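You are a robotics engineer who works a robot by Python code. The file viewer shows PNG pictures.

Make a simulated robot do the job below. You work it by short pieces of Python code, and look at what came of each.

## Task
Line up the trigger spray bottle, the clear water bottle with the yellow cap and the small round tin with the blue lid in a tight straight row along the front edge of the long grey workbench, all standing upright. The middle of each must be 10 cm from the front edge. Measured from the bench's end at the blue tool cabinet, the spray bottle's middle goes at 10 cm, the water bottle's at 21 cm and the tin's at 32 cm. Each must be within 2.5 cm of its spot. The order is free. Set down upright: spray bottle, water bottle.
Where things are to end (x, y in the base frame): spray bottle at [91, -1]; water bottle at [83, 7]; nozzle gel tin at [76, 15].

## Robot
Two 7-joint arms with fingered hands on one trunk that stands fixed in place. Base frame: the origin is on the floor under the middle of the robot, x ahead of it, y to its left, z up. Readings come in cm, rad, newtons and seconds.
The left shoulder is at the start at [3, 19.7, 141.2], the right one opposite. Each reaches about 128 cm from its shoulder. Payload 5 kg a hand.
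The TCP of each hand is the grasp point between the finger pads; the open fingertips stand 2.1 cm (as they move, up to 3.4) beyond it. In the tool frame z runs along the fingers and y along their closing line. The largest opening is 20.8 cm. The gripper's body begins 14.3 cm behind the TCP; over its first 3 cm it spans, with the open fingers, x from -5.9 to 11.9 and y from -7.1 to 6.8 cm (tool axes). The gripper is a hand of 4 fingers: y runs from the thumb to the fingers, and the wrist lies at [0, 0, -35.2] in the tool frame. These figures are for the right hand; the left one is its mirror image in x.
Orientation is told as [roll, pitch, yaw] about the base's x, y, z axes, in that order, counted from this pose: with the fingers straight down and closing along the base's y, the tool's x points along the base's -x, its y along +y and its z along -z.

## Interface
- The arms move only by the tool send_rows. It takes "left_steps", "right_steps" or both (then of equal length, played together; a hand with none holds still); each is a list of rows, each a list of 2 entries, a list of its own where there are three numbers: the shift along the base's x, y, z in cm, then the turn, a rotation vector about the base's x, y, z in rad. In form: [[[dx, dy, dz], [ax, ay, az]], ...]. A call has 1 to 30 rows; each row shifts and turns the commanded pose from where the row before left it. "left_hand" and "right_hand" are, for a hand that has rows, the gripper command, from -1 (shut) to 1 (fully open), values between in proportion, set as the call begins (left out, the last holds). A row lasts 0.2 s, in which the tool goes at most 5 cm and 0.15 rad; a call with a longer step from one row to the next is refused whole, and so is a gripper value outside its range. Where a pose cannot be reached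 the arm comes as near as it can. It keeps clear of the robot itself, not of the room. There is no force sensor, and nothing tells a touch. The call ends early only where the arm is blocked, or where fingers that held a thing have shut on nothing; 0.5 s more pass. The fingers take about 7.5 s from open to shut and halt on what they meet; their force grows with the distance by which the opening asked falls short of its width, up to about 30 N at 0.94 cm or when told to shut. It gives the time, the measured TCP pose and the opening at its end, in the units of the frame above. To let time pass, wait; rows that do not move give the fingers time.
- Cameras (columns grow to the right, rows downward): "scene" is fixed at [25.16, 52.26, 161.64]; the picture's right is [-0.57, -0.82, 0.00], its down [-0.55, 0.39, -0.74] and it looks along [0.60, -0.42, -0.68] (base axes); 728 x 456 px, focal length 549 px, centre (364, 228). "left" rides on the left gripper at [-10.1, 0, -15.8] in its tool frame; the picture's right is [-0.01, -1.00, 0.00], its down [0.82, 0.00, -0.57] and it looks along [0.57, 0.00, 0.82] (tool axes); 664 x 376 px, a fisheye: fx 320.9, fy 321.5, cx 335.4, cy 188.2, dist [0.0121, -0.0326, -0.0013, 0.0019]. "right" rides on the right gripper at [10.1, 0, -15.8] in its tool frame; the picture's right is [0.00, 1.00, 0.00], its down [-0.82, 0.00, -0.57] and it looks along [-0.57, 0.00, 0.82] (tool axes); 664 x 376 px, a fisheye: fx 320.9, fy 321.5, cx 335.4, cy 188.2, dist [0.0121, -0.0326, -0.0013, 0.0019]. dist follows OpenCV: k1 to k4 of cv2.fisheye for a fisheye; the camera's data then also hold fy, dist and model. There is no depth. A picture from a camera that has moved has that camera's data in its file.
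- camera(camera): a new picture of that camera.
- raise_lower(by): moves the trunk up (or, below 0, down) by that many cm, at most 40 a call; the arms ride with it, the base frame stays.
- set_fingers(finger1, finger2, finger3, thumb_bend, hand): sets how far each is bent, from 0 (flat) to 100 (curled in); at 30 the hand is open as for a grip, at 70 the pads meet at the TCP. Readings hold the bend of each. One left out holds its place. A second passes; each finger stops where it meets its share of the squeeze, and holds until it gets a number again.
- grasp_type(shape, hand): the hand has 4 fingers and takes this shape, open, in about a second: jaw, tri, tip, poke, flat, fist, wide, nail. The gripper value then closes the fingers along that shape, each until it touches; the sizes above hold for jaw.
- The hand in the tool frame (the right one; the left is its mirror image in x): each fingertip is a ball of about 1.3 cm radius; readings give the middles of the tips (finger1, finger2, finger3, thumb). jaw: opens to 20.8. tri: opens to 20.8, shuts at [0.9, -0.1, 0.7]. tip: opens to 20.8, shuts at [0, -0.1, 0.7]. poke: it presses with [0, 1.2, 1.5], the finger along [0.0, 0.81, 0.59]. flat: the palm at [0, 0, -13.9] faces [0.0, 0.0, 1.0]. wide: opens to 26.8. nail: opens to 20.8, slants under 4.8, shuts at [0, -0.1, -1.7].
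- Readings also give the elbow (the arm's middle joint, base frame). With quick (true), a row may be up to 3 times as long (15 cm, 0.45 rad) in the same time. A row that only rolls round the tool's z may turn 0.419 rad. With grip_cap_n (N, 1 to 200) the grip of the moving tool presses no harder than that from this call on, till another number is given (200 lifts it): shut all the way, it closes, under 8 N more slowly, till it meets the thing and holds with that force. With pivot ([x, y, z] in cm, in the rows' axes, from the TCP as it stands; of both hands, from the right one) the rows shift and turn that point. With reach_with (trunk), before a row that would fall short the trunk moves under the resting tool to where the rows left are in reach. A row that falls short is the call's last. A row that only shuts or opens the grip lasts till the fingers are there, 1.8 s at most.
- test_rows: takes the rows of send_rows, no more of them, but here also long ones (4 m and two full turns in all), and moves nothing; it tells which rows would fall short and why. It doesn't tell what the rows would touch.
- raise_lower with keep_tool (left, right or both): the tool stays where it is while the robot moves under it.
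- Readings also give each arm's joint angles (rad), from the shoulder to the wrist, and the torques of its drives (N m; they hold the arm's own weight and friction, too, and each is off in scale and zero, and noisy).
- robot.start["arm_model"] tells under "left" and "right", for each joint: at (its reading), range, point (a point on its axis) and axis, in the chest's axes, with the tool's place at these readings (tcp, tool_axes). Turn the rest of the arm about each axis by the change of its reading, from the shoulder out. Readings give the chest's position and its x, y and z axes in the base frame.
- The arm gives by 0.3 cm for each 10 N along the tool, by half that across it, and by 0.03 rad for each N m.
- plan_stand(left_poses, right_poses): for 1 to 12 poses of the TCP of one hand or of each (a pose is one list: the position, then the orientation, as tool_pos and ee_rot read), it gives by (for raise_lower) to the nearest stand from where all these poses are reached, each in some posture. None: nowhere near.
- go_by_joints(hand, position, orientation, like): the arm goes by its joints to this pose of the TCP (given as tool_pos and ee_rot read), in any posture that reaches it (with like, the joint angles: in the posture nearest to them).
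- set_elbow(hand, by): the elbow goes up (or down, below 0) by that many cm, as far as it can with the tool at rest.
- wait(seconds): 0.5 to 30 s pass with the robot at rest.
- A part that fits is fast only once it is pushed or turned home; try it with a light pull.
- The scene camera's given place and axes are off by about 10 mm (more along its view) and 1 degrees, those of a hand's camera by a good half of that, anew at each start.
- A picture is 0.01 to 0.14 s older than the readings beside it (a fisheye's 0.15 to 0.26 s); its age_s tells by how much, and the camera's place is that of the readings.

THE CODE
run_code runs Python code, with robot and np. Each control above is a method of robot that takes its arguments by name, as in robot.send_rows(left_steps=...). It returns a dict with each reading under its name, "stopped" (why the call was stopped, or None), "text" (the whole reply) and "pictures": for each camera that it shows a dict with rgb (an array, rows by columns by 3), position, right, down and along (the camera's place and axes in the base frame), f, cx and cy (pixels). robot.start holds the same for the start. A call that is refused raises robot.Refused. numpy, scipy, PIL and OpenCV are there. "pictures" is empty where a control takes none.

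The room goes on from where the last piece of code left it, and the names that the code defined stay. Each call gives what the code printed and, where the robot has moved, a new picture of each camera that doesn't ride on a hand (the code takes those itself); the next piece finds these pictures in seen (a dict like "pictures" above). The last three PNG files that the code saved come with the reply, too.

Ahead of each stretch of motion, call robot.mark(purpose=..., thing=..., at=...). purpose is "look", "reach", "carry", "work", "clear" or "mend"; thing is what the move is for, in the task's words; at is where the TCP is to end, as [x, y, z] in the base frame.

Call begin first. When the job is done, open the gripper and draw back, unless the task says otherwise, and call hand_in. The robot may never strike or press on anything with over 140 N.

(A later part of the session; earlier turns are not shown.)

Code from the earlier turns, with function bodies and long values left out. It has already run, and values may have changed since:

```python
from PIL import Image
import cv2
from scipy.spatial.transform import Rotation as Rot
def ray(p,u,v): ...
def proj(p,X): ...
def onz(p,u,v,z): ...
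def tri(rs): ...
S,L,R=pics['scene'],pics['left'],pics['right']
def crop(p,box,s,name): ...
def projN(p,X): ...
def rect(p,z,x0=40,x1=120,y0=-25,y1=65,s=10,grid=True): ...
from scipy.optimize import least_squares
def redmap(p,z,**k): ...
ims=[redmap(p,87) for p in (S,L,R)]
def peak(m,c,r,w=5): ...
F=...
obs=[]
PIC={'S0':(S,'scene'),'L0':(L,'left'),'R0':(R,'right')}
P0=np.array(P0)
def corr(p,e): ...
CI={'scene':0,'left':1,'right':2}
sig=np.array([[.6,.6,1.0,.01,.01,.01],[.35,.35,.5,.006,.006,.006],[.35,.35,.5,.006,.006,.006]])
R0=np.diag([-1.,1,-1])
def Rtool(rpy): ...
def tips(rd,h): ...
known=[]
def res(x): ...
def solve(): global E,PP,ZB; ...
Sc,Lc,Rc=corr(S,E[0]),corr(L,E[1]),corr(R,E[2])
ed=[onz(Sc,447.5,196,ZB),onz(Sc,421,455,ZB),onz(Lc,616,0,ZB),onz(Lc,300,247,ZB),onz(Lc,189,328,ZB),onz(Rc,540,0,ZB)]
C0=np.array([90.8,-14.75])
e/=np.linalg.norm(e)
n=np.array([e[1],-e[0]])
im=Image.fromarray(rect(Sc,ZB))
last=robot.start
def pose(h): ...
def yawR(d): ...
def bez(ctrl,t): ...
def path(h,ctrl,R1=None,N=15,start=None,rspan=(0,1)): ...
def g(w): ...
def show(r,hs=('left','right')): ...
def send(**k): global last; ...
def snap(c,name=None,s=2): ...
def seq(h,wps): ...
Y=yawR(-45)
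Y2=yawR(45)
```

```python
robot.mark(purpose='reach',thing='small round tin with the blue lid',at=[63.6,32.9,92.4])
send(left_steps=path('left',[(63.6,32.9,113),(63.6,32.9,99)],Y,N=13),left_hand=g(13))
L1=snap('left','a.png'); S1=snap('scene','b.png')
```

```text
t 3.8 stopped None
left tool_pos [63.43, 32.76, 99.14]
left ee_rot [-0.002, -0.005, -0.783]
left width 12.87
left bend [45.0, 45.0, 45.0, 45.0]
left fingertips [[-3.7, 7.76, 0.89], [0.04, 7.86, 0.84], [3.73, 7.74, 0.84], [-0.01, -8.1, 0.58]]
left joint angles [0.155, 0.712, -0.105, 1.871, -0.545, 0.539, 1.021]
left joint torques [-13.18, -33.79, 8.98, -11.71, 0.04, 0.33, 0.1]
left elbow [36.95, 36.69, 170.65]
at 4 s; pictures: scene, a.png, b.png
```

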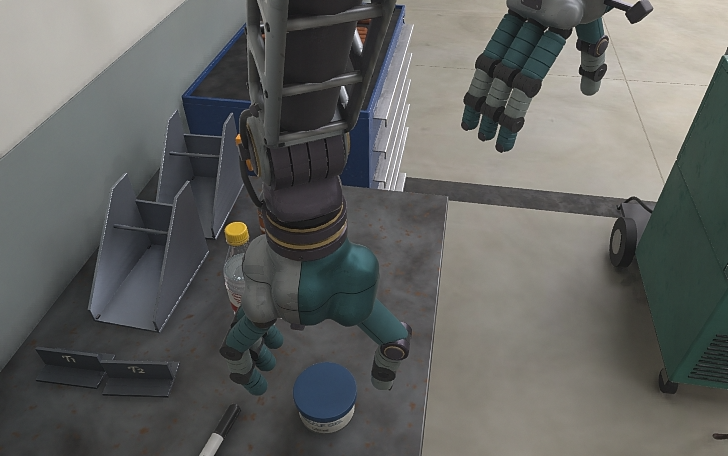

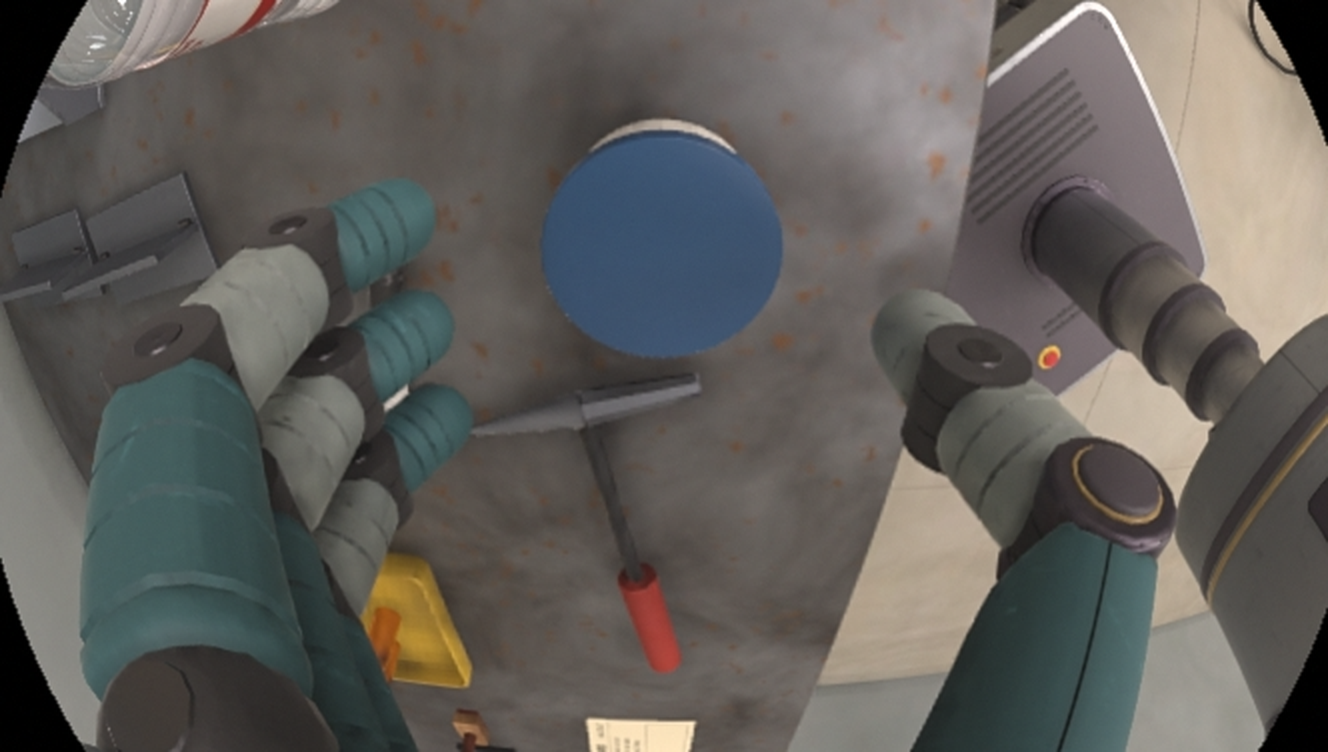

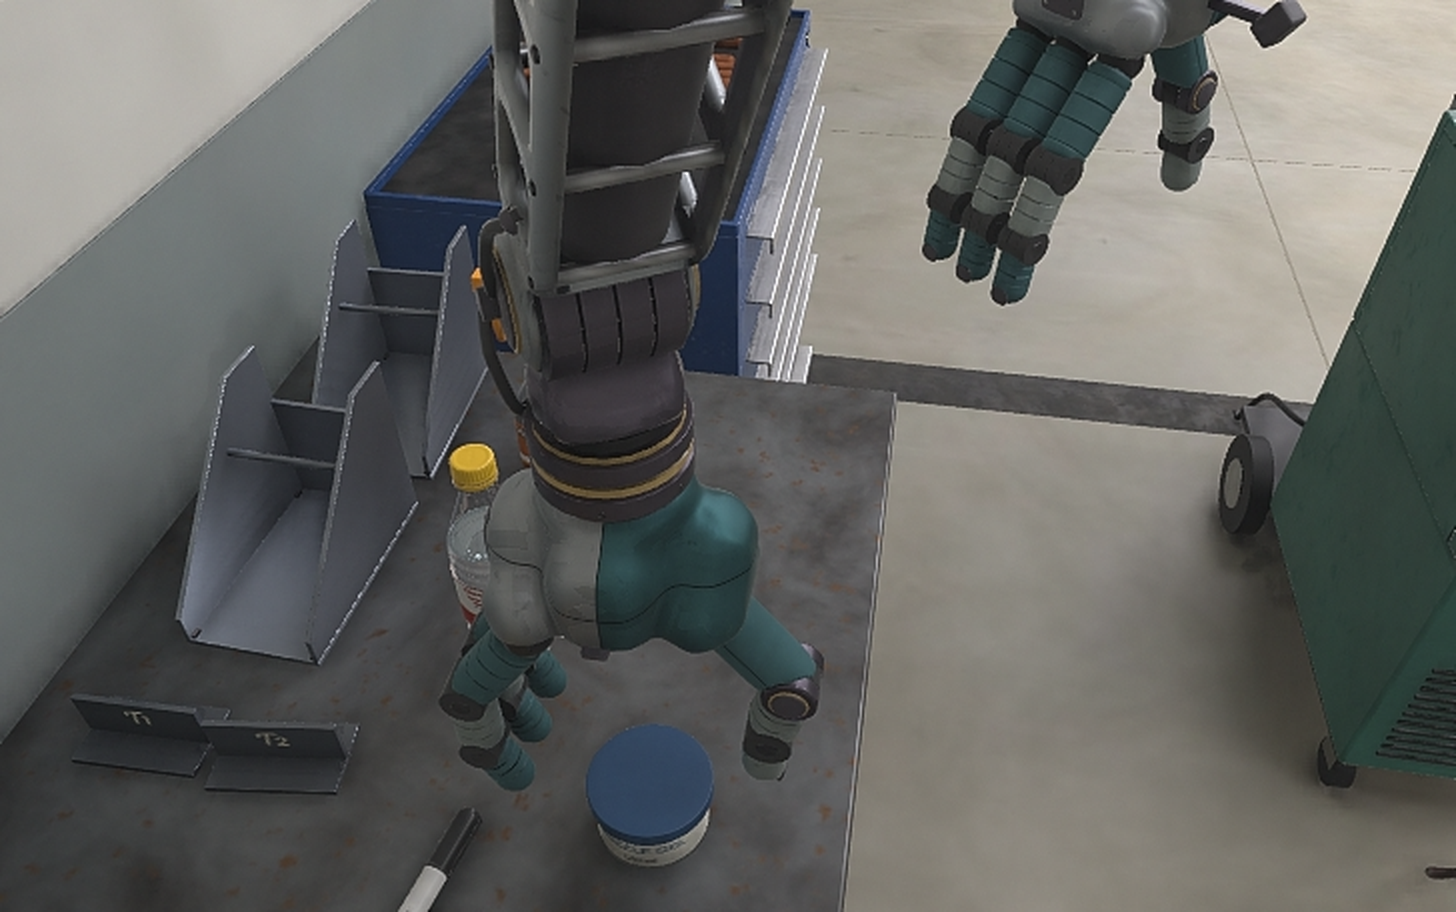

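```python
def addpic(key,p,cam,w=7,thr=0.05,skip=()):
    q=corr(p,E[CI[cam]]); m=redmap(q,ZB); PIC[key]=(p,cam); out=[]
    vis=np.repeat(np.clip(128+m*900,0,255).astype(np.uint8)[...,None],3,2).copy()
    for i,P in enumerate(PP):
        uv=proj(q,[*P,ZB]); H,W=p['rgb'].shape[:2]
        if not(3<uv[0]<W-3 and 3<uv[1]<H-3) or i in skip: continue
        c0,r0=int(round((65-P[1])*10)),int(round((120-P[0])*10)); c,r=peak(m,c0,r0,w)
        cv2.circle(vis,(c0,r0),9,(0,255,0),1); cv2.putText(vis,str(i),(c0+9,r0),0,.4,(255,0,0))
        out.append((i,c-c0,r-r0,round(float(m[r,c]),2),proj(q,[120-r/10,65-c/10,ZB])))
    Image.fromarray(vis).save('a.png'); return out
o=addpic('L1',L1,'left'); print([(a[0],int(a[1]),int(a[2]),a[3]) for a in o])
```

```text
[(8, 0, -3, 0.33), (9, 0, -2, 0.24), (10, 2, -2, 0.29), (11, 2, -2, 0.18), (12, 1, -2, 0.28), (13, 1, -2, 0.24), (25, 0, -3, 0.22), (26, -7, -7, 0.04)]
at 4 s; pictures: a.png
```

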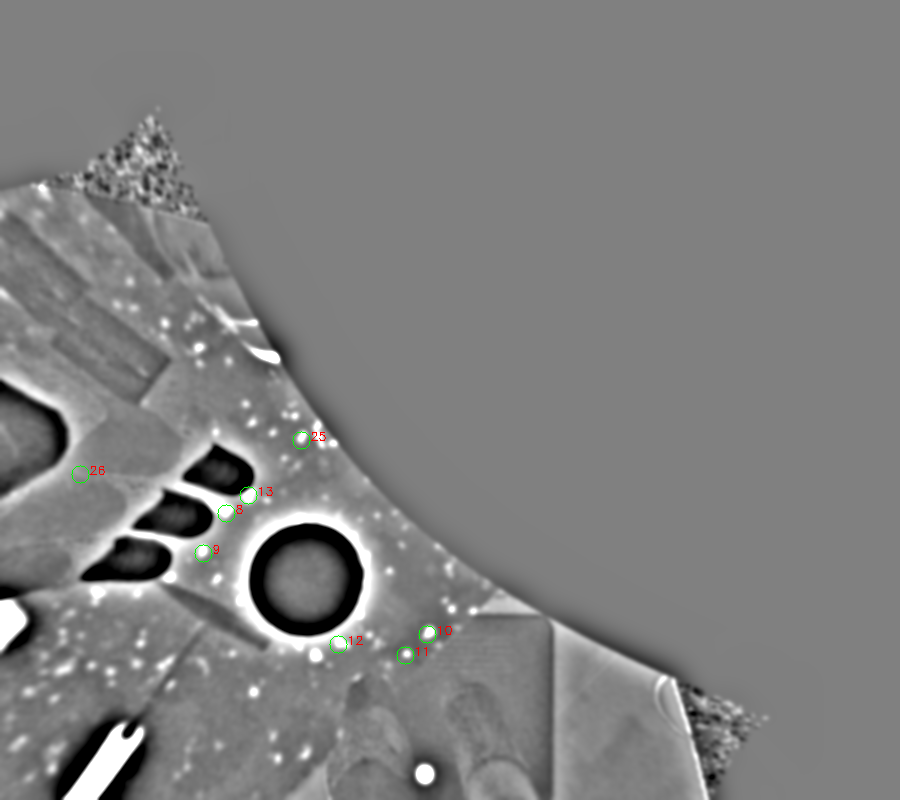

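```python
obs+= [('L1',a[0],a[4]) for a in o if a[3]>0.1]
solve()
Sc=corr(S,E[0])
tin,er=tri([ray(Sc,325,390.2),ray(corr(L,E[1]),428,69),ray(corr(R,E[2]),626,48),ray(corr(L1,E[1]),331,126)]); print(tin,er)
assert abs(ZB-88)<0.6 and np.linalg.norm(tin[:2]-[63.6,32.9])<0.7
tg=[tin[0],tin[1],ZB+3.4]
robot.mark(purpose='reach',thing='small round tin with the blue lid',at=[round(float(v),1) for v in tg])
send(left_steps=path('left',[tg],Y,N=6),left_hand=g(11.5))
send(left_steps=[[[0,0,0],[0,0,0]]],left_hand=g(5),grip_cap_n=12)
L2=snap('left','a.png')
```

```text
z 88.24897128892577 +- 0.35100261393850235 rms 0.43553022184252793 xy sd 0.15207420267092384 0.15052494788325485
[[-0.01 -0.42  0.75]
 [ 0.2   0.4   0.01]
 [-0.2  -0.08  0.55]] [[ 0.57 -0.15  0.27]
 [-0.34  0.47 -0.08]
 [ 0.13 -0.06  0.31]]
[63.48 32.57 93.17] [0.05, 0.09, 0.03, 0.07]
t 5.3 stopped None
left tool_pos [63.32, 32.42, 91.58]
left ee_rot [0.0, 0.0, -0.782]
left width 11.42
left bend [48.0, 48.0, 48.0, 48.0]
left fingertips [[-3.68, 7.0, 0.93], [0.04, 7.01, 0.9], [3.66, 7.1, 0.96], [0.0, -7.24, 0.59]]
left joint angles [0.154, 0.845, -0.152, 1.836, -0.562, 0.435, 1.045]
left joint torques [-14.76, -36.13, 7.12, -10.41, -0.17, 0.06, -0.04]
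left elbow [40.84, 35.65, 165.78]
t 7.0 stopped None
left tool_pos [63.41, 32.44, 91.64]
left ee_rot [0.002, 0.0, -0.782]
left width 6.95
left bend [59.0, 54.0, 59.0, 56.0]
left fingertips [[-3.68, 4.16, 0.7], [0.08, 5.44, 0.92], [3.79, 4.15, 0.67], [-0.02, -5.02, 0.52]]
left joint angles [0.15, 0.843, -0.155, 1.84, -0.564, 0.431, 1.049]
left joint torques [-14.45, -36.95, 6.69, -10.04, -0.13, 0.07, 0.18]
left elbow [40.89, 35.55, 165.93]
at 7 s; pictures: scene, a.png
```

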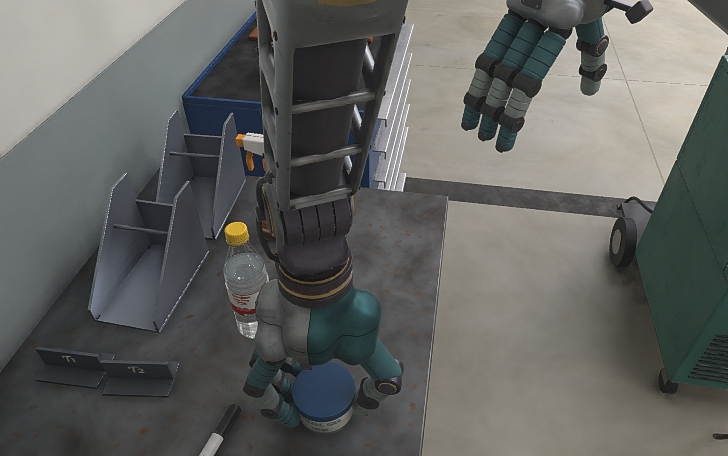

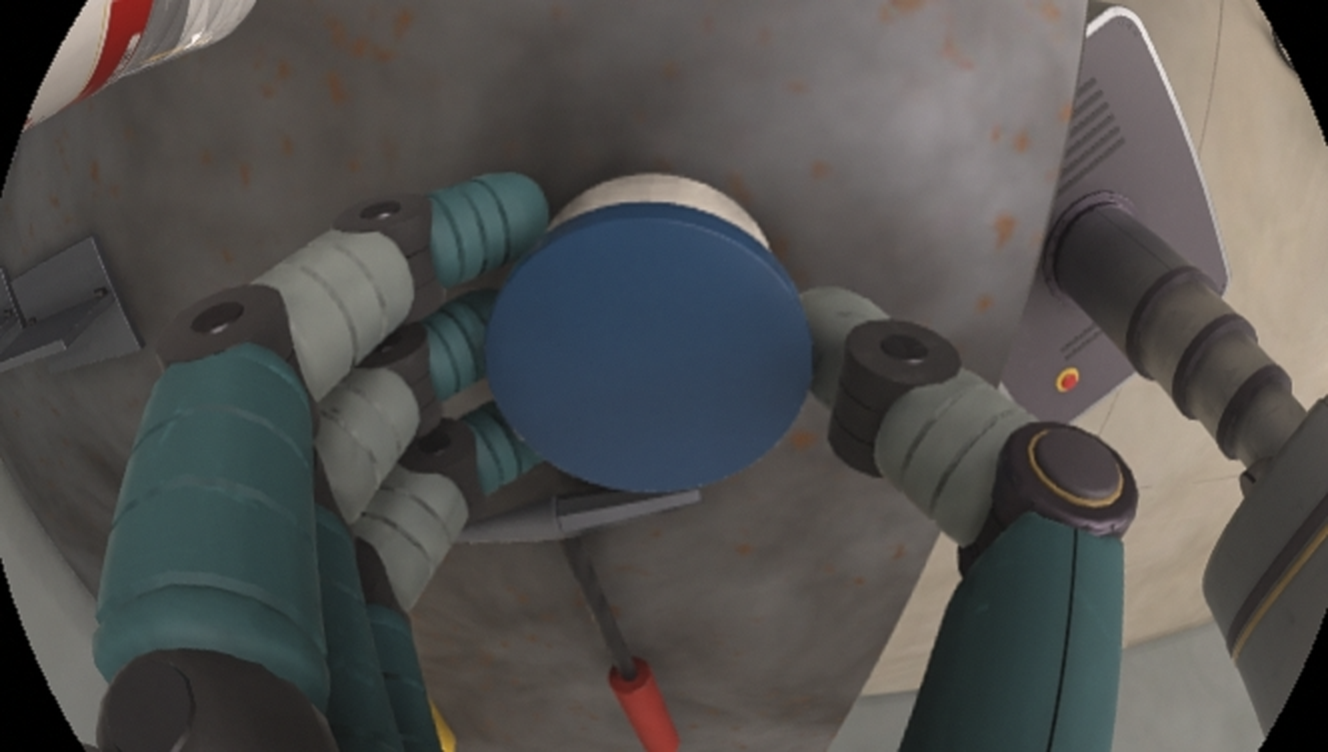

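```python
T_sp,T_w,T_tin=np.array([91.1,-0.8]),np.array([83.35,7.0]),np.array([75.6,14.8])
c=onz(Sc,447.3,196,ZB)[:2]; print('corner',c,[c+10*n+d*e for d in (10,21,32)])
p0,_=pose('left'); off=np.array([0.15,0.15])
tg=np.array([*(T_tin-off),p0[2]-0.05])
robot.mark(purpose='carry',thing='small round tin with the blue lid',at=[round(float(v),1) for v in tg])
send(left_steps=path('left',[p0+[0,0,6],p0+[2,-3,6],tg+[-2,3,6],tg+[0,0,6],tg],Y,N=16))
L3=snap('left','a.png'); S3=snap('scene','b.png')
```

```text
corner [ 90.8  -14.82] [array([90.81, -0.68]), array([83.03,  7.11]), array([75.26, 14.89])]
t 10.7 stopped None
left tool_pos [75.63, 14.52, 91.76]
left ee_rot [0.005, 0.0, -0.79]
left width 6.79
left bend [59.0, 54.0, 60.0, 56.0]
left fingertips [[-3.72, 4.11, 0.89], [0.08, 5.44, 0.92], [3.63, 4.02, 0.67], [-0.02, -5.02, 0.52]]
left joint angles [-0.063, 1.061, -0.091, 1.497, -0.471, 0.635, 1.187]
left joint torques [-18.71, -40.12, 8.57, -13.75, -0.04, 0.42, 0.18]
left elbow [46.63, 24.22, 160.59]
at 11 s; pictures: scene, a.png, b.png
```

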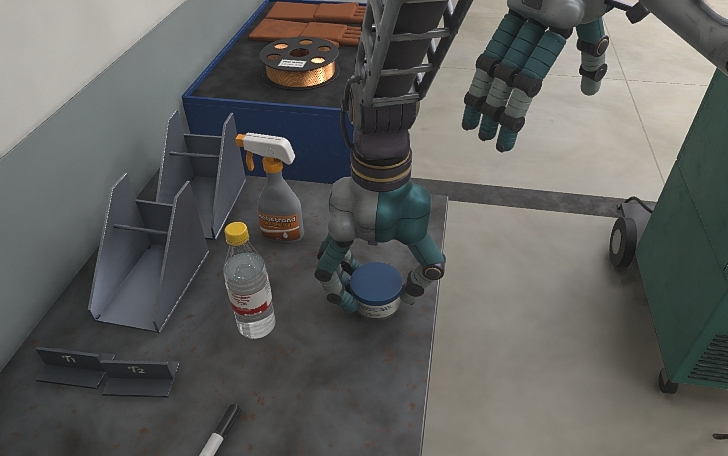

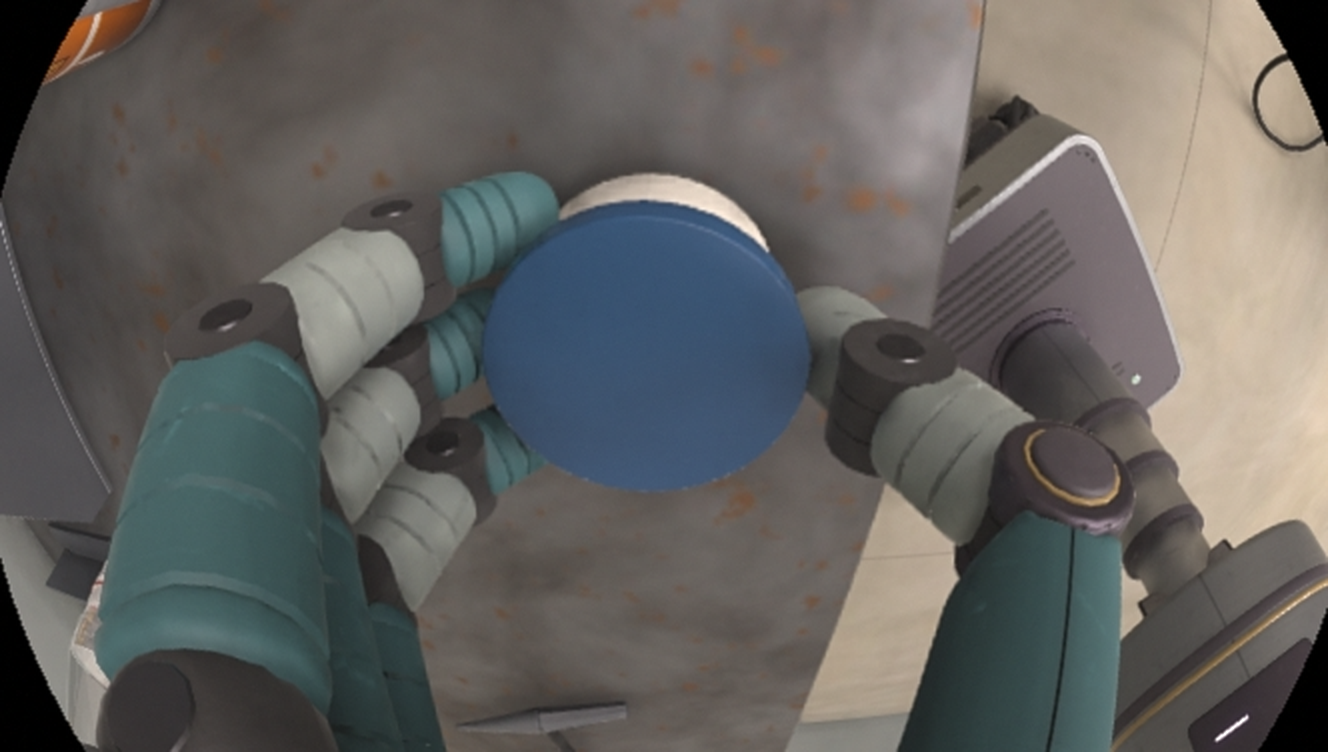

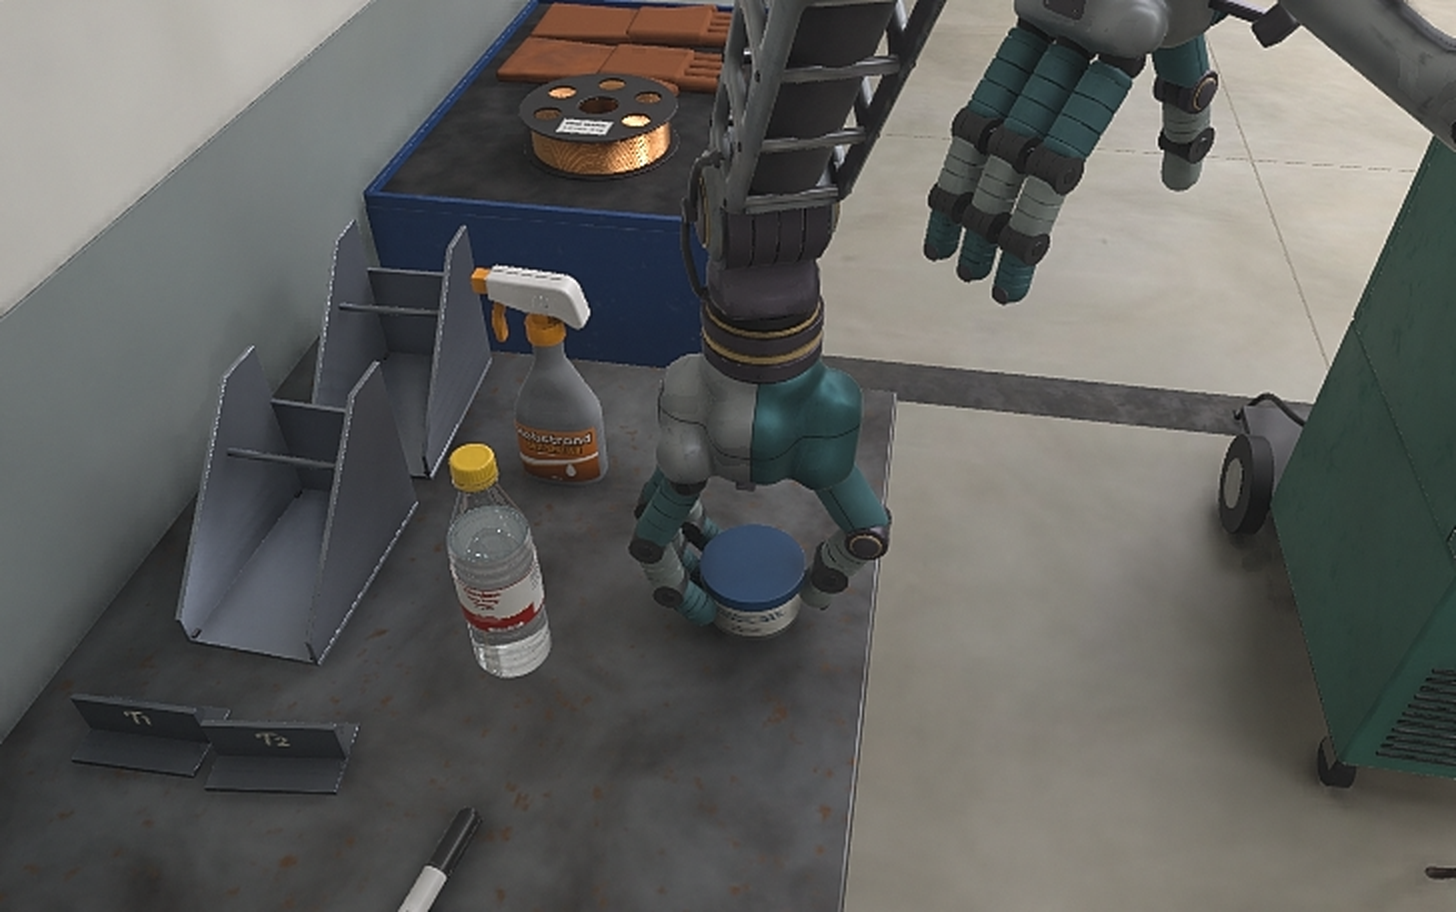

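```python
print('tin now',onz(Sc,376.3,282,93.2))
crop(S3,(225,120,325,250),8,'a.png')
crop(S3,(205,212,295,348),8,'b.png')
print('spray base',[onz(Sc,*uv,ZB) for uv in ((263,236),(283,242.5),(303,236))])
def side(az,tilt,h):
    a,t=np.radians([az,tilt]); z=np.array([np.cos(a)*np.cos(t),np.sin(a)*np.cos(t),-np.sin(t)])
    up=np.array([np.cos(a)*np.sin(t),np.sin(a)*np.sin(t),np.cos(t)])
    x=up if h=='right' else -up
    return Rot.from_matrix(np.array([x,np.cross(z,x),z]).T@R0.T)
print(side(45,15,'right').as_euler('xyz'),side(-45,15,'left').as_euler('xyz'))
print('brackets',[onz(Sc,*uv,ZB) for uv in ((213,239),(246,181),(208,252),(159,331))])
```

```text
tin now [75.9 14.7 93.2]
spray base [array([102.25,  23.05,  88.25]), array([98.33, 20.73, 88.25]), array([97.7 , 16.62, 88.25])]
[ 0.    1.31 -2.36] [ 0.   -1.31 -0.79]
brackets [array([107.13,  31.43,  88.25]), array([120.47,  17.87,  88.25]), array([104.28,  33.68,  88.25]), array([91.43, 47.77, 88.25])]
at 11 s; pictures: a.png, b.png
```

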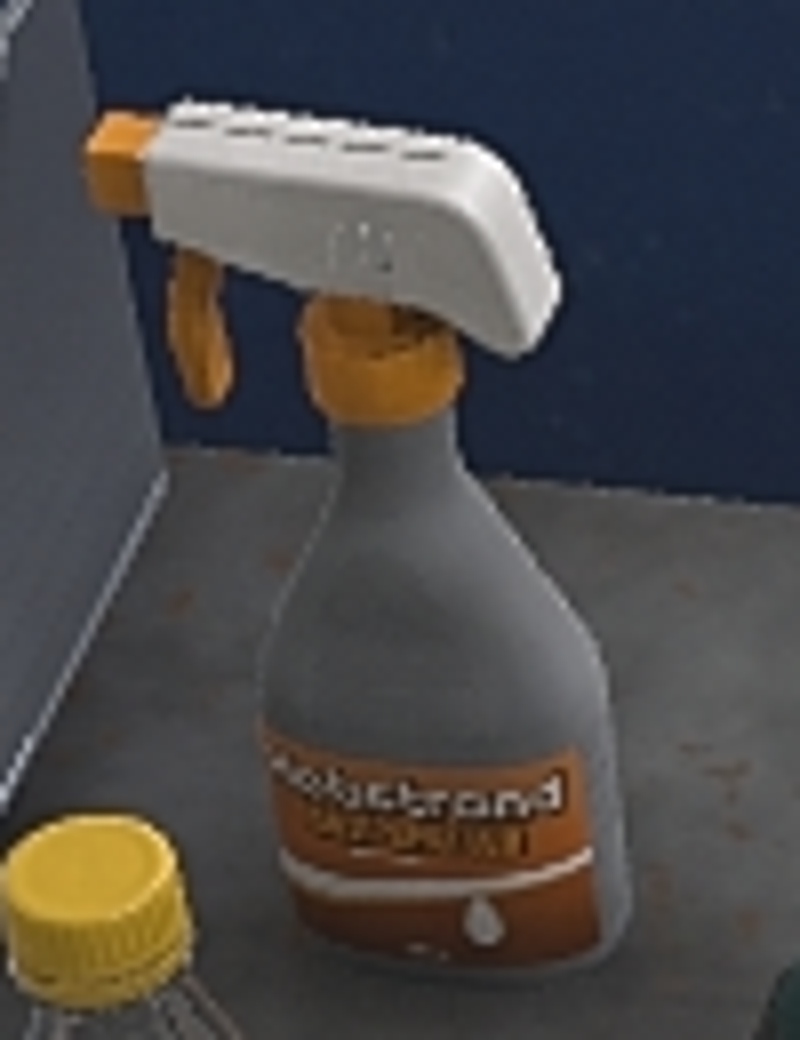

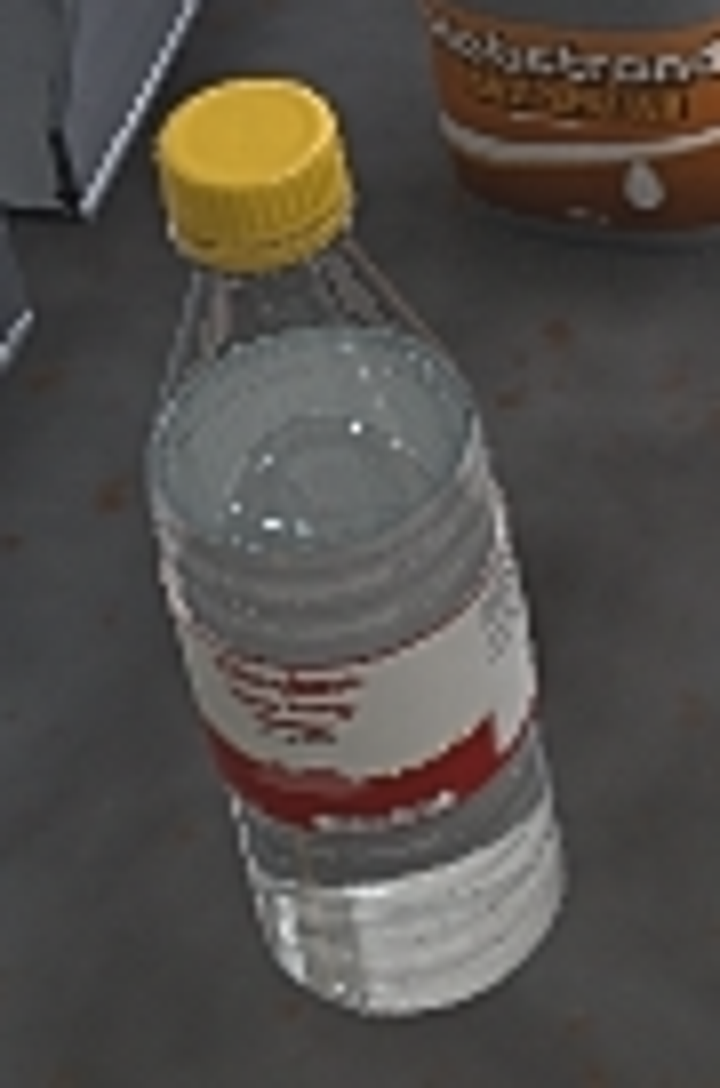

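```python
def ring(c,a,b,z,az=45,N=60):
    t=np.linspace(0,2*np.pi,N); u=np.array([np.cos(np.radians(az)),np.sin(np.radians(az))]); v=np.array([-u[1],u[0]])
    return np.c_[np.array(c)+np.outer(a*np.cos(t),u)+np.outer(b*np.sin(t),v),np.full(N,z)]
def overlay(p,q,box,s,curves,name):
    im=np.array(Image.fromarray(p['rgb']).crop(box).resize(((box[2]-box[0])*s,(box[3]-box[1])*s),Image.BICUBIC))
    for cu in curves:
        uv=((projN(q,cu)-box[:2])*s).astype(np.int32); cv2.polylines(im,[uv],False,(0,255,0),1)
    Image.fromarray(im).save(name)
sp=np.array([100.3,19.5]); wb=np.array([83.2,33.9])
overlay(S3,Sc,(205,120,325,348),6,[ring(sp,4,2.5,ZB),ring(sp,4,2.5,ZB+8),ring(sp,1.6,1.6,ZB+17),ring(wb,3.1,3.1,ZB),ring(wb,3.1,3.1,ZB+15),ring(wb,1.55,1.55,ZB+21.3)],'a.png')
print('cap',tri([ray(Sc,236.3,228.7),ray(corr(R,E[2]),658,202.5)]))
for az in (-45,-30,-15):
    RL=side(az,15,'left'); zt=RL.apply([0,0,-1]); G=np.array([*wb,98.5])
    print(az,robot.test_rows(left_steps=seq('left',[((75.6,14.5,100),Y),(G-12*zt,RL),(G,RL),((*T_w,104),RL),((*T_w,98.5),RL),(np.array([*T_w,102])-14*zt,RL)]))['text'].split('\n')[0])
for tl in (15,25):
    RR=side(45,tl,'right'); zt=RR.apply([0,0,-1]); G=np.array([*sp,95])
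    print(tl,robot.test_rows(right_steps=seq('right',[(G-13*zt,RR),(G,RR),((*T_sp,95),RR),(np.array([*T_sp,97])-14*zt,RR)]))['text'].split('\n')[0])
```

```text
cap (array([ 83.11,  33.88, 109.69]), [0.2, 0.2])
-45 every row is in reach
-30 every row is in reach
-15 every row is in reach
15 every row is in reach
25 every row is in reach
at 11 s; pictures: scene, a.png
```

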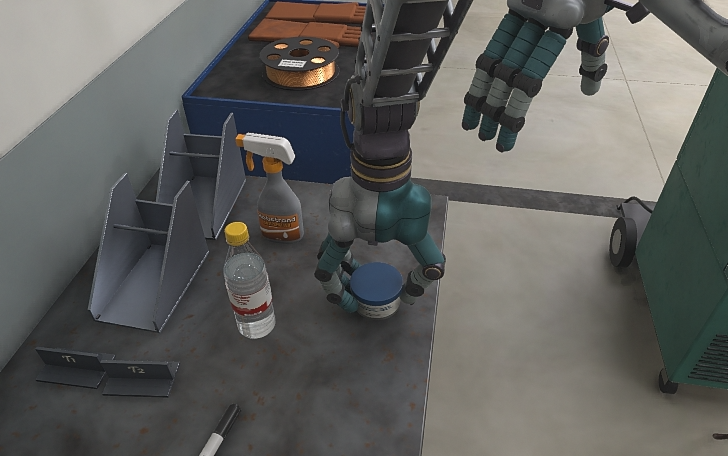

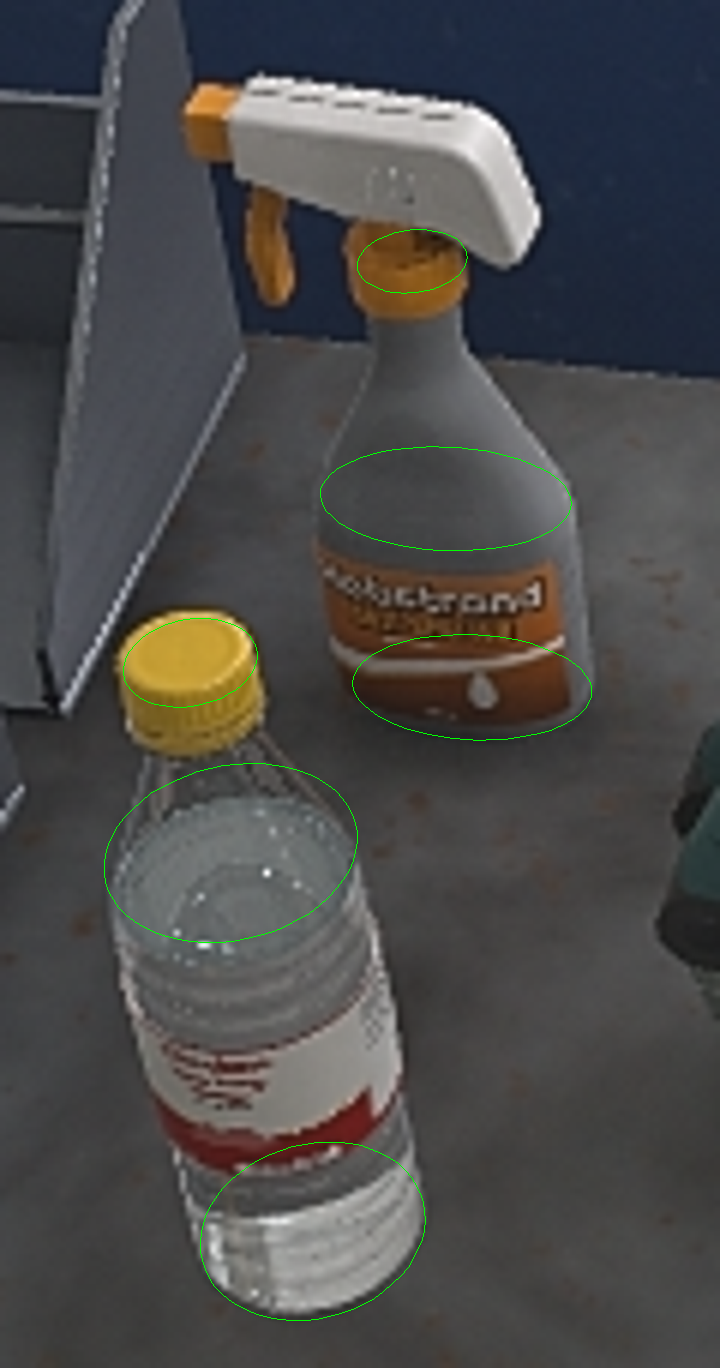

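```python
sp=np.array([100.7,19.5]); wb=np.array([83.3,33.95])
def handpts(h,w):
    P=[]
    def seg(a,b,r,k=4):
        for t in np.linspace(0,1,k): P.append([*(np.array(a)*(1-t)+np.array(b)*t),r])
    y=w/2+1.3
    for x in (-3.7,0,3.7):
        seg([x,y,.8],[x,min(y+2.6,11.5),-2.3],1.6);seg([x,min(y+2.6,11.5),-2.3],[x,10.6,-7],1.8);seg([x,10.6,-7],[x,6,-14],1.9)
    seg([0,-y,.6],[0,-min(y+2.6,11.5),-2.3],1.8);seg([0,-min(y+2.6,11.5),-2.3],[0,-10.6,-7],2.1);seg([0,-10.6,-7],[0,-5,-14],2.2)
    for x in (-3.3,0,3.3):
        for yy in (-4.4,0,4.4): seg([x,yy,-17],[x,yy,-20],3,2)
    seg([0,0,-24],[0,0,-36],6.5,4)
    P.append([10.1 if h=='right' else -10.1,0,-15.8,2.2])
    return np.array(P)
def dcyl(X,c,r,z0,z1):
    a=np.linalg.norm(X[:,:2]-c,axis=1)-r; b=np.maximum(z0-X[:,2],X[:,2]-z1)
    return np.hypot(np.maximum(a,0),np.maximum(b,0))+np.minimum(np.maximum(a,b),0)
def dbox(X,n0,n1,e0,e1,z0,z1):
    Q=np.c_[(X[:,:2]-C0)@n,(X[:,:2]-C0)@e,X[:,2]]; d=np.maximum([n0,e0,z0]-Q,Q-[n1,e1,z1])
    return np.linalg.norm(np.maximum(d,0),axis=1)+np.minimum(d.max(1),0)
def ne(p): return (np.array(p[:2])-C0)@n,(np.array(p[:2])-C0)@e
W={'tin':T_tin,'water':wb,'spray':sp}
def clear(h,rows,w,start=None):
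    p,r=start if start is not None else pose(h); H=handpts(h,w); best={}
    for i,(dp,dr) in enumerate(rows):
        p=p+dp; r=Rot.from_rotvec(dr)*r; X=p+H[:,:3]@(r.as_matrix()@R0).T; sn,se=ne(W['spray'])
        D={'tin':dcyl(X,W['tin'],4.5,ZB,ZB+5),'water':np.minimum(dcyl(X,W['water'],3.1,ZB,ZB+17),dcyl(X,W['water'],1.8,ZB,ZB+21.5)),
           'spray':np.minimum(dbox(X,sn-4.3,sn+4.3,se-2.4,se+2.4,ZB,ZB+14),dbox(X,sn-4,sn+5.5,se-1.6,se+1.6,ZB+14,ZB+23)),
           'bench':dbox(X,0,70,0,250,ZB-5,ZB),'brackets':dbox(X,43.5,58,0,45,ZB,ZB+22),'T':dbox(X,38,58,47,57,ZB,ZB+5),'cab':dbox(X,5,65,-80,-3,0,102)}
        for k,d in D.items():
            m=float((d-H[:,3]).min())
            if k not in best or m<best[k][0]: best[k]=(round(m,1),i)
    print(best,'max step',round(max(np.linalg.norm(a) for a,b in rows),2),round(max(np.linalg.norm(b) for a,b in rows),3)); return p,r
print(ne((104.3,33.7)),ne((91.4,47.8)),ne((83.5,47.5)),ne((79,51)),ne(wb),ne(sp))
RL=side(-28,17,'left'); zl=RL.apply([0,0,-1]); GW=np.array([*wb,ZB+9.7])-0.5*zl
preW=GW-11*zl; print(preW)
p0,r0=pose('left'); 
rowsL=path('left',[p0+[0,0,13],p0+[0,0,17],(62,30,112),preW-9*zl,preW],RL,N=22,rspan=(0.22,0.97))
clear('left',rowsL,11.5); 
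pp=clear('left',rowsL[:7],11.5); clear('left',rowsL[7:],11.5,pp)
print(robot.test_rows(left_steps=rowsL)['text'])
```

```text
(np.float64(43.78601669597219), np.float64(24.74746940396219)) (np.float64(44.61968481928113), np.float64(43.840007146760506)) (np.float64(38.81722822339339), np.float64(49.20950409273589)) (np.float64(38.10571876539595), np.float64(54.86580626740621)) (np.float64(29.10186025141), np.float64(39.76206395431961)) (np.float64(31.20535363383789), np.float64(17.242343361246473))
[ 73.59  39.11 101.31]
{'tin': (0.8, 2), 'water': (3.5, 10), 'spray': (8.4, 2), 'bench': (1.3, 0), 'brackets': (10.1, 21), 'T': (4.7, 21), 'cab': (22.8, 0)} max step 3.12 0.124
{'tin': (0.8, 2), 'water': (4.6, 5), 'spray': (8.4, 2), 'bench': (1.3, 0), 'brackets': (21.0, 6), 'T': (20.0, 0), 'cab': (22.8, 0)} max step 2.5 0.039
{'tin': (8.5, 0), 'water': (3.5, 3), 'spray': (12.2, 0), 'bench': (7.7, 14), 'brackets': (10.1, 14), 'T': (4.7, 14), 'cab': (32.0, 0)} max step 3.12 0.124
every row is in reach
left fingertips at the last pose, as now bent (base frame): [[77.1, 42.0, 104.4], [76.8, 43.6, 100.9], [75.0, 43.0, 97.4], [71.5, 34.6, 101.0]]
at 11 s; pictures: scene
```

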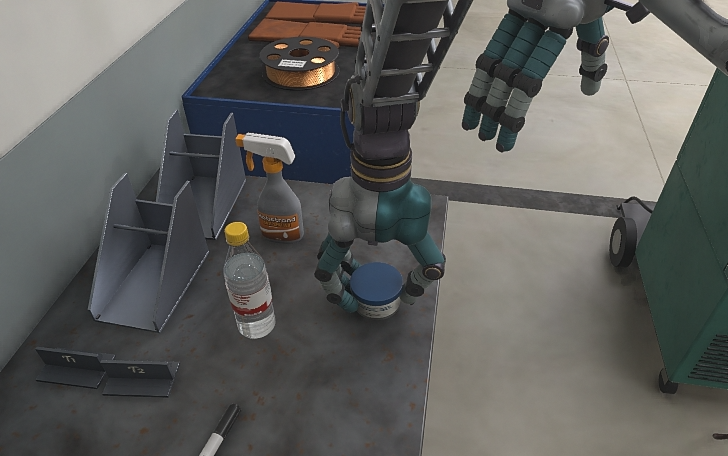

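```python
robot.mark(purpose='clear',thing='small round tin with the blue lid',at=[75.5,14.5,100])
send(left_steps=[[[0,0,-0.15],[0,0,0]]]+[[[0,0,0],[0,0,0]]]*5,left_hand=g(12))
p0,r0=pose('left')
assert last['left_width']>10.3
rowsL=path('left',[p0+[0,0,14],p0+[0,0,20],(56,24,114),preW-10*zl,preW],RL,N=24,rspan=(0.25,0.97))
pm=clear('left',rowsL[:6],12); clear('left',rowsL[6:],12,pm); print(pm[0]); print(robot.test_rows(left_steps=rowsL)['text'])
```

```text
t 12.2 stopped None
left tool_pos [75.52, 14.65, 91.51]
left ee_rot [-0.002, 0.006, -0.791]
left width 11.9
left bend [47.0, 46.0, 47.0, 48.0]
left fingertips [[-3.73, 7.23, 0.9], [-0.04, 7.36, 0.83], [3.71, 7.23, 0.77], [0.02, -7.51, 0.54]]
left joint angles [-0.059, 1.068, -0.087, 1.487, -0.468, 0.649, 1.18]
left joint torques [-17.52, -41.23, 9.56, -14.18, 0.04, 0.28, 0.03]
left elbow [46.82, 24.23, 160.54]
{'tin': (1.0, 0), 'water': (4.6, 3), 'spray': (8.4, 0), 'bench': (1.0, 0), 'brackets': (21.0, 0), 'T': (19.7, 0), 'cab': (22.8, 0)} max step 2.08 0.0
{'tin': (5.7, 0), 'water': (4.9, 0), 'spray': (9.7, 0), 'bench': (7.7, 17), 'brackets': (10.0, 17), 'T': (4.5, 17), 'cab': (27.1, 0)} max step 3.15 0.119
[75.28 14.79 98.58]
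every row is in reach
left fingertips at the last pose, as now bent (base frame): [[78.7, 44.6, 104.5], [77.7, 45.3, 101.0], [76.7, 45.7, 97.4], [70.6, 32.3, 101.0]]
at 12 s; pictures: scene
```

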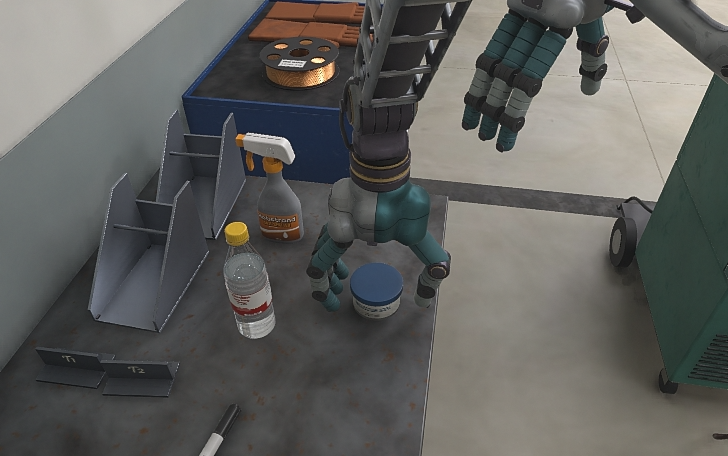

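```python
robot.mark(purpose='reach',thing='clear water bottle with the yellow cap',at=[round(float(v),1) for v in preW])
send(left_steps=rowsL,left_hand=g(12))
L4=snap('left','a.png'); S4=snap('scene')
```

```text
t 18.3 stopped None
left tool_pos [73.64, 39.25, 101.19]
left ee_rot [-0.014, -1.276, -0.473]
left width 11.89
left bend [47.0, 47.0, 47.0, 47.0]
left fingertips [[-3.63, 7.28, 0.87], [0.01, 7.35, 0.83], [3.71, 7.23, 0.77], [0.02, -7.51, 0.54]]
left joint angles [1.658, 1.503, 1.178, 1.887, -0.415, 0.133, -0.038]
left joint torques [-6.56, -27.51, 29.9, 13.08, 0.78, 0.48, 0.17]
left elbow [3.02, 65.3, 126.39]
at 18 s; pictures: scene, a.png
```

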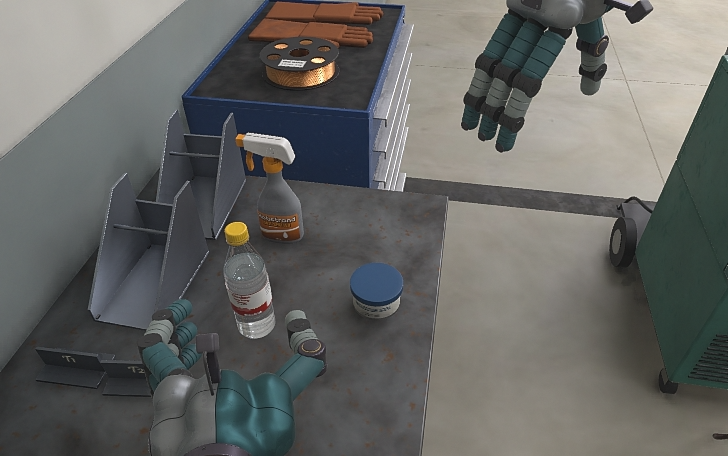

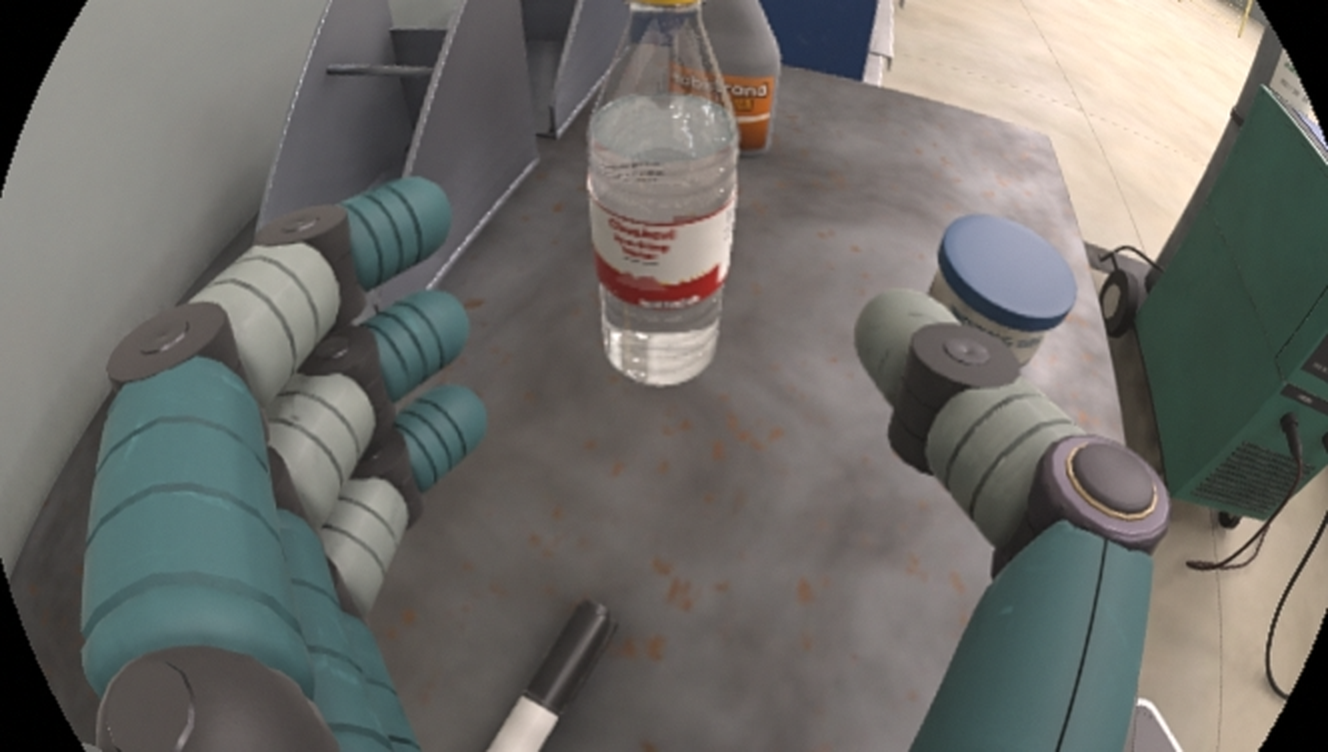

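```python
L4c=corr(L4,E[1]); Lc=corr(L,E[1]); Rc=corr(R,E[2])
print('caster',onz(Sc,668,392,0),'wheel',onz(Sc,622,266,0))
print('top corner',tri([ray(L4c,632,44),ray(Sc,726,55)]))
print('bottom front corner',tri([ray(L4c,583,247),ray(Sc,670,382),ray(Lc,586,85)]))
print('front far corner',onz(L4c,664,262,10), onz(Lc,597,118,0))
for z in (70,80,90,100): print('cyl',onz(L4c,640,15,z))
R4=snap('right','a.png')
crop(L4,(520,0,664,300),4,'b.png')
RR=side(45,20,'right'); zr=RR.apply([0,0,-1]); GS=np.array([*sp,ZB+6.4])-0.5*zr; preS=GS-12*zr; print(GS,preS)
p0,r0=pose('right')
rowsR=path('right',[(80,-5,110),preS-8*zr,preS],RR,N=28,rspan=(0,0.97))
clear('right',rowsR,16); print(robot.test_rows(right_steps=rowsR)['text']); print(np.linalg.norm((RR*r0.inv()).as_rotvec()))
```

```text
caster [ 49.35 -85.74   0.  ] wheel [  93.66 -122.78    0.  ]
top corner (array([  90.53, -122.19,   91.08]), [0.27, 0.27])
bottom front corner (array([ 49.85, -80.23,  10.68]), [1.57, 0.39, 1.2])
front far corner [  -0.99 -139.02   10.  ] [  28.55 -108.82    0.  ]
cyl [ 227.86 -906.67   70.  ]
cyl [ 191.28 -696.37   80.  ]
cyl [ 154.7  -486.07   90.  ]
cyl [ 118.13 -275.78  100.  ]
[100.37  19.17  94.82] [92.39 11.19 98.92]
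{'tin': (4.6, 20), 'water': (11.0, 27), 'spray': (7.2, 27), 'bench': (5.3, 27), 'brackets': (20.4, 27), 'T': (26.0, 27), 'cab': (5.7, 19)} max step 2.11 0.145
every row is in reach
right fingertips at the last pose, as now bent (base frame): [[102.0, 4.5, 102.2], [101.1, 3.6, 98.8], [100.2, 2.7, 95.3], [84.4, 20.0, 98.8]]
2.5062336236727263
at 18 s; pictures: scene, a.png, b.png
```

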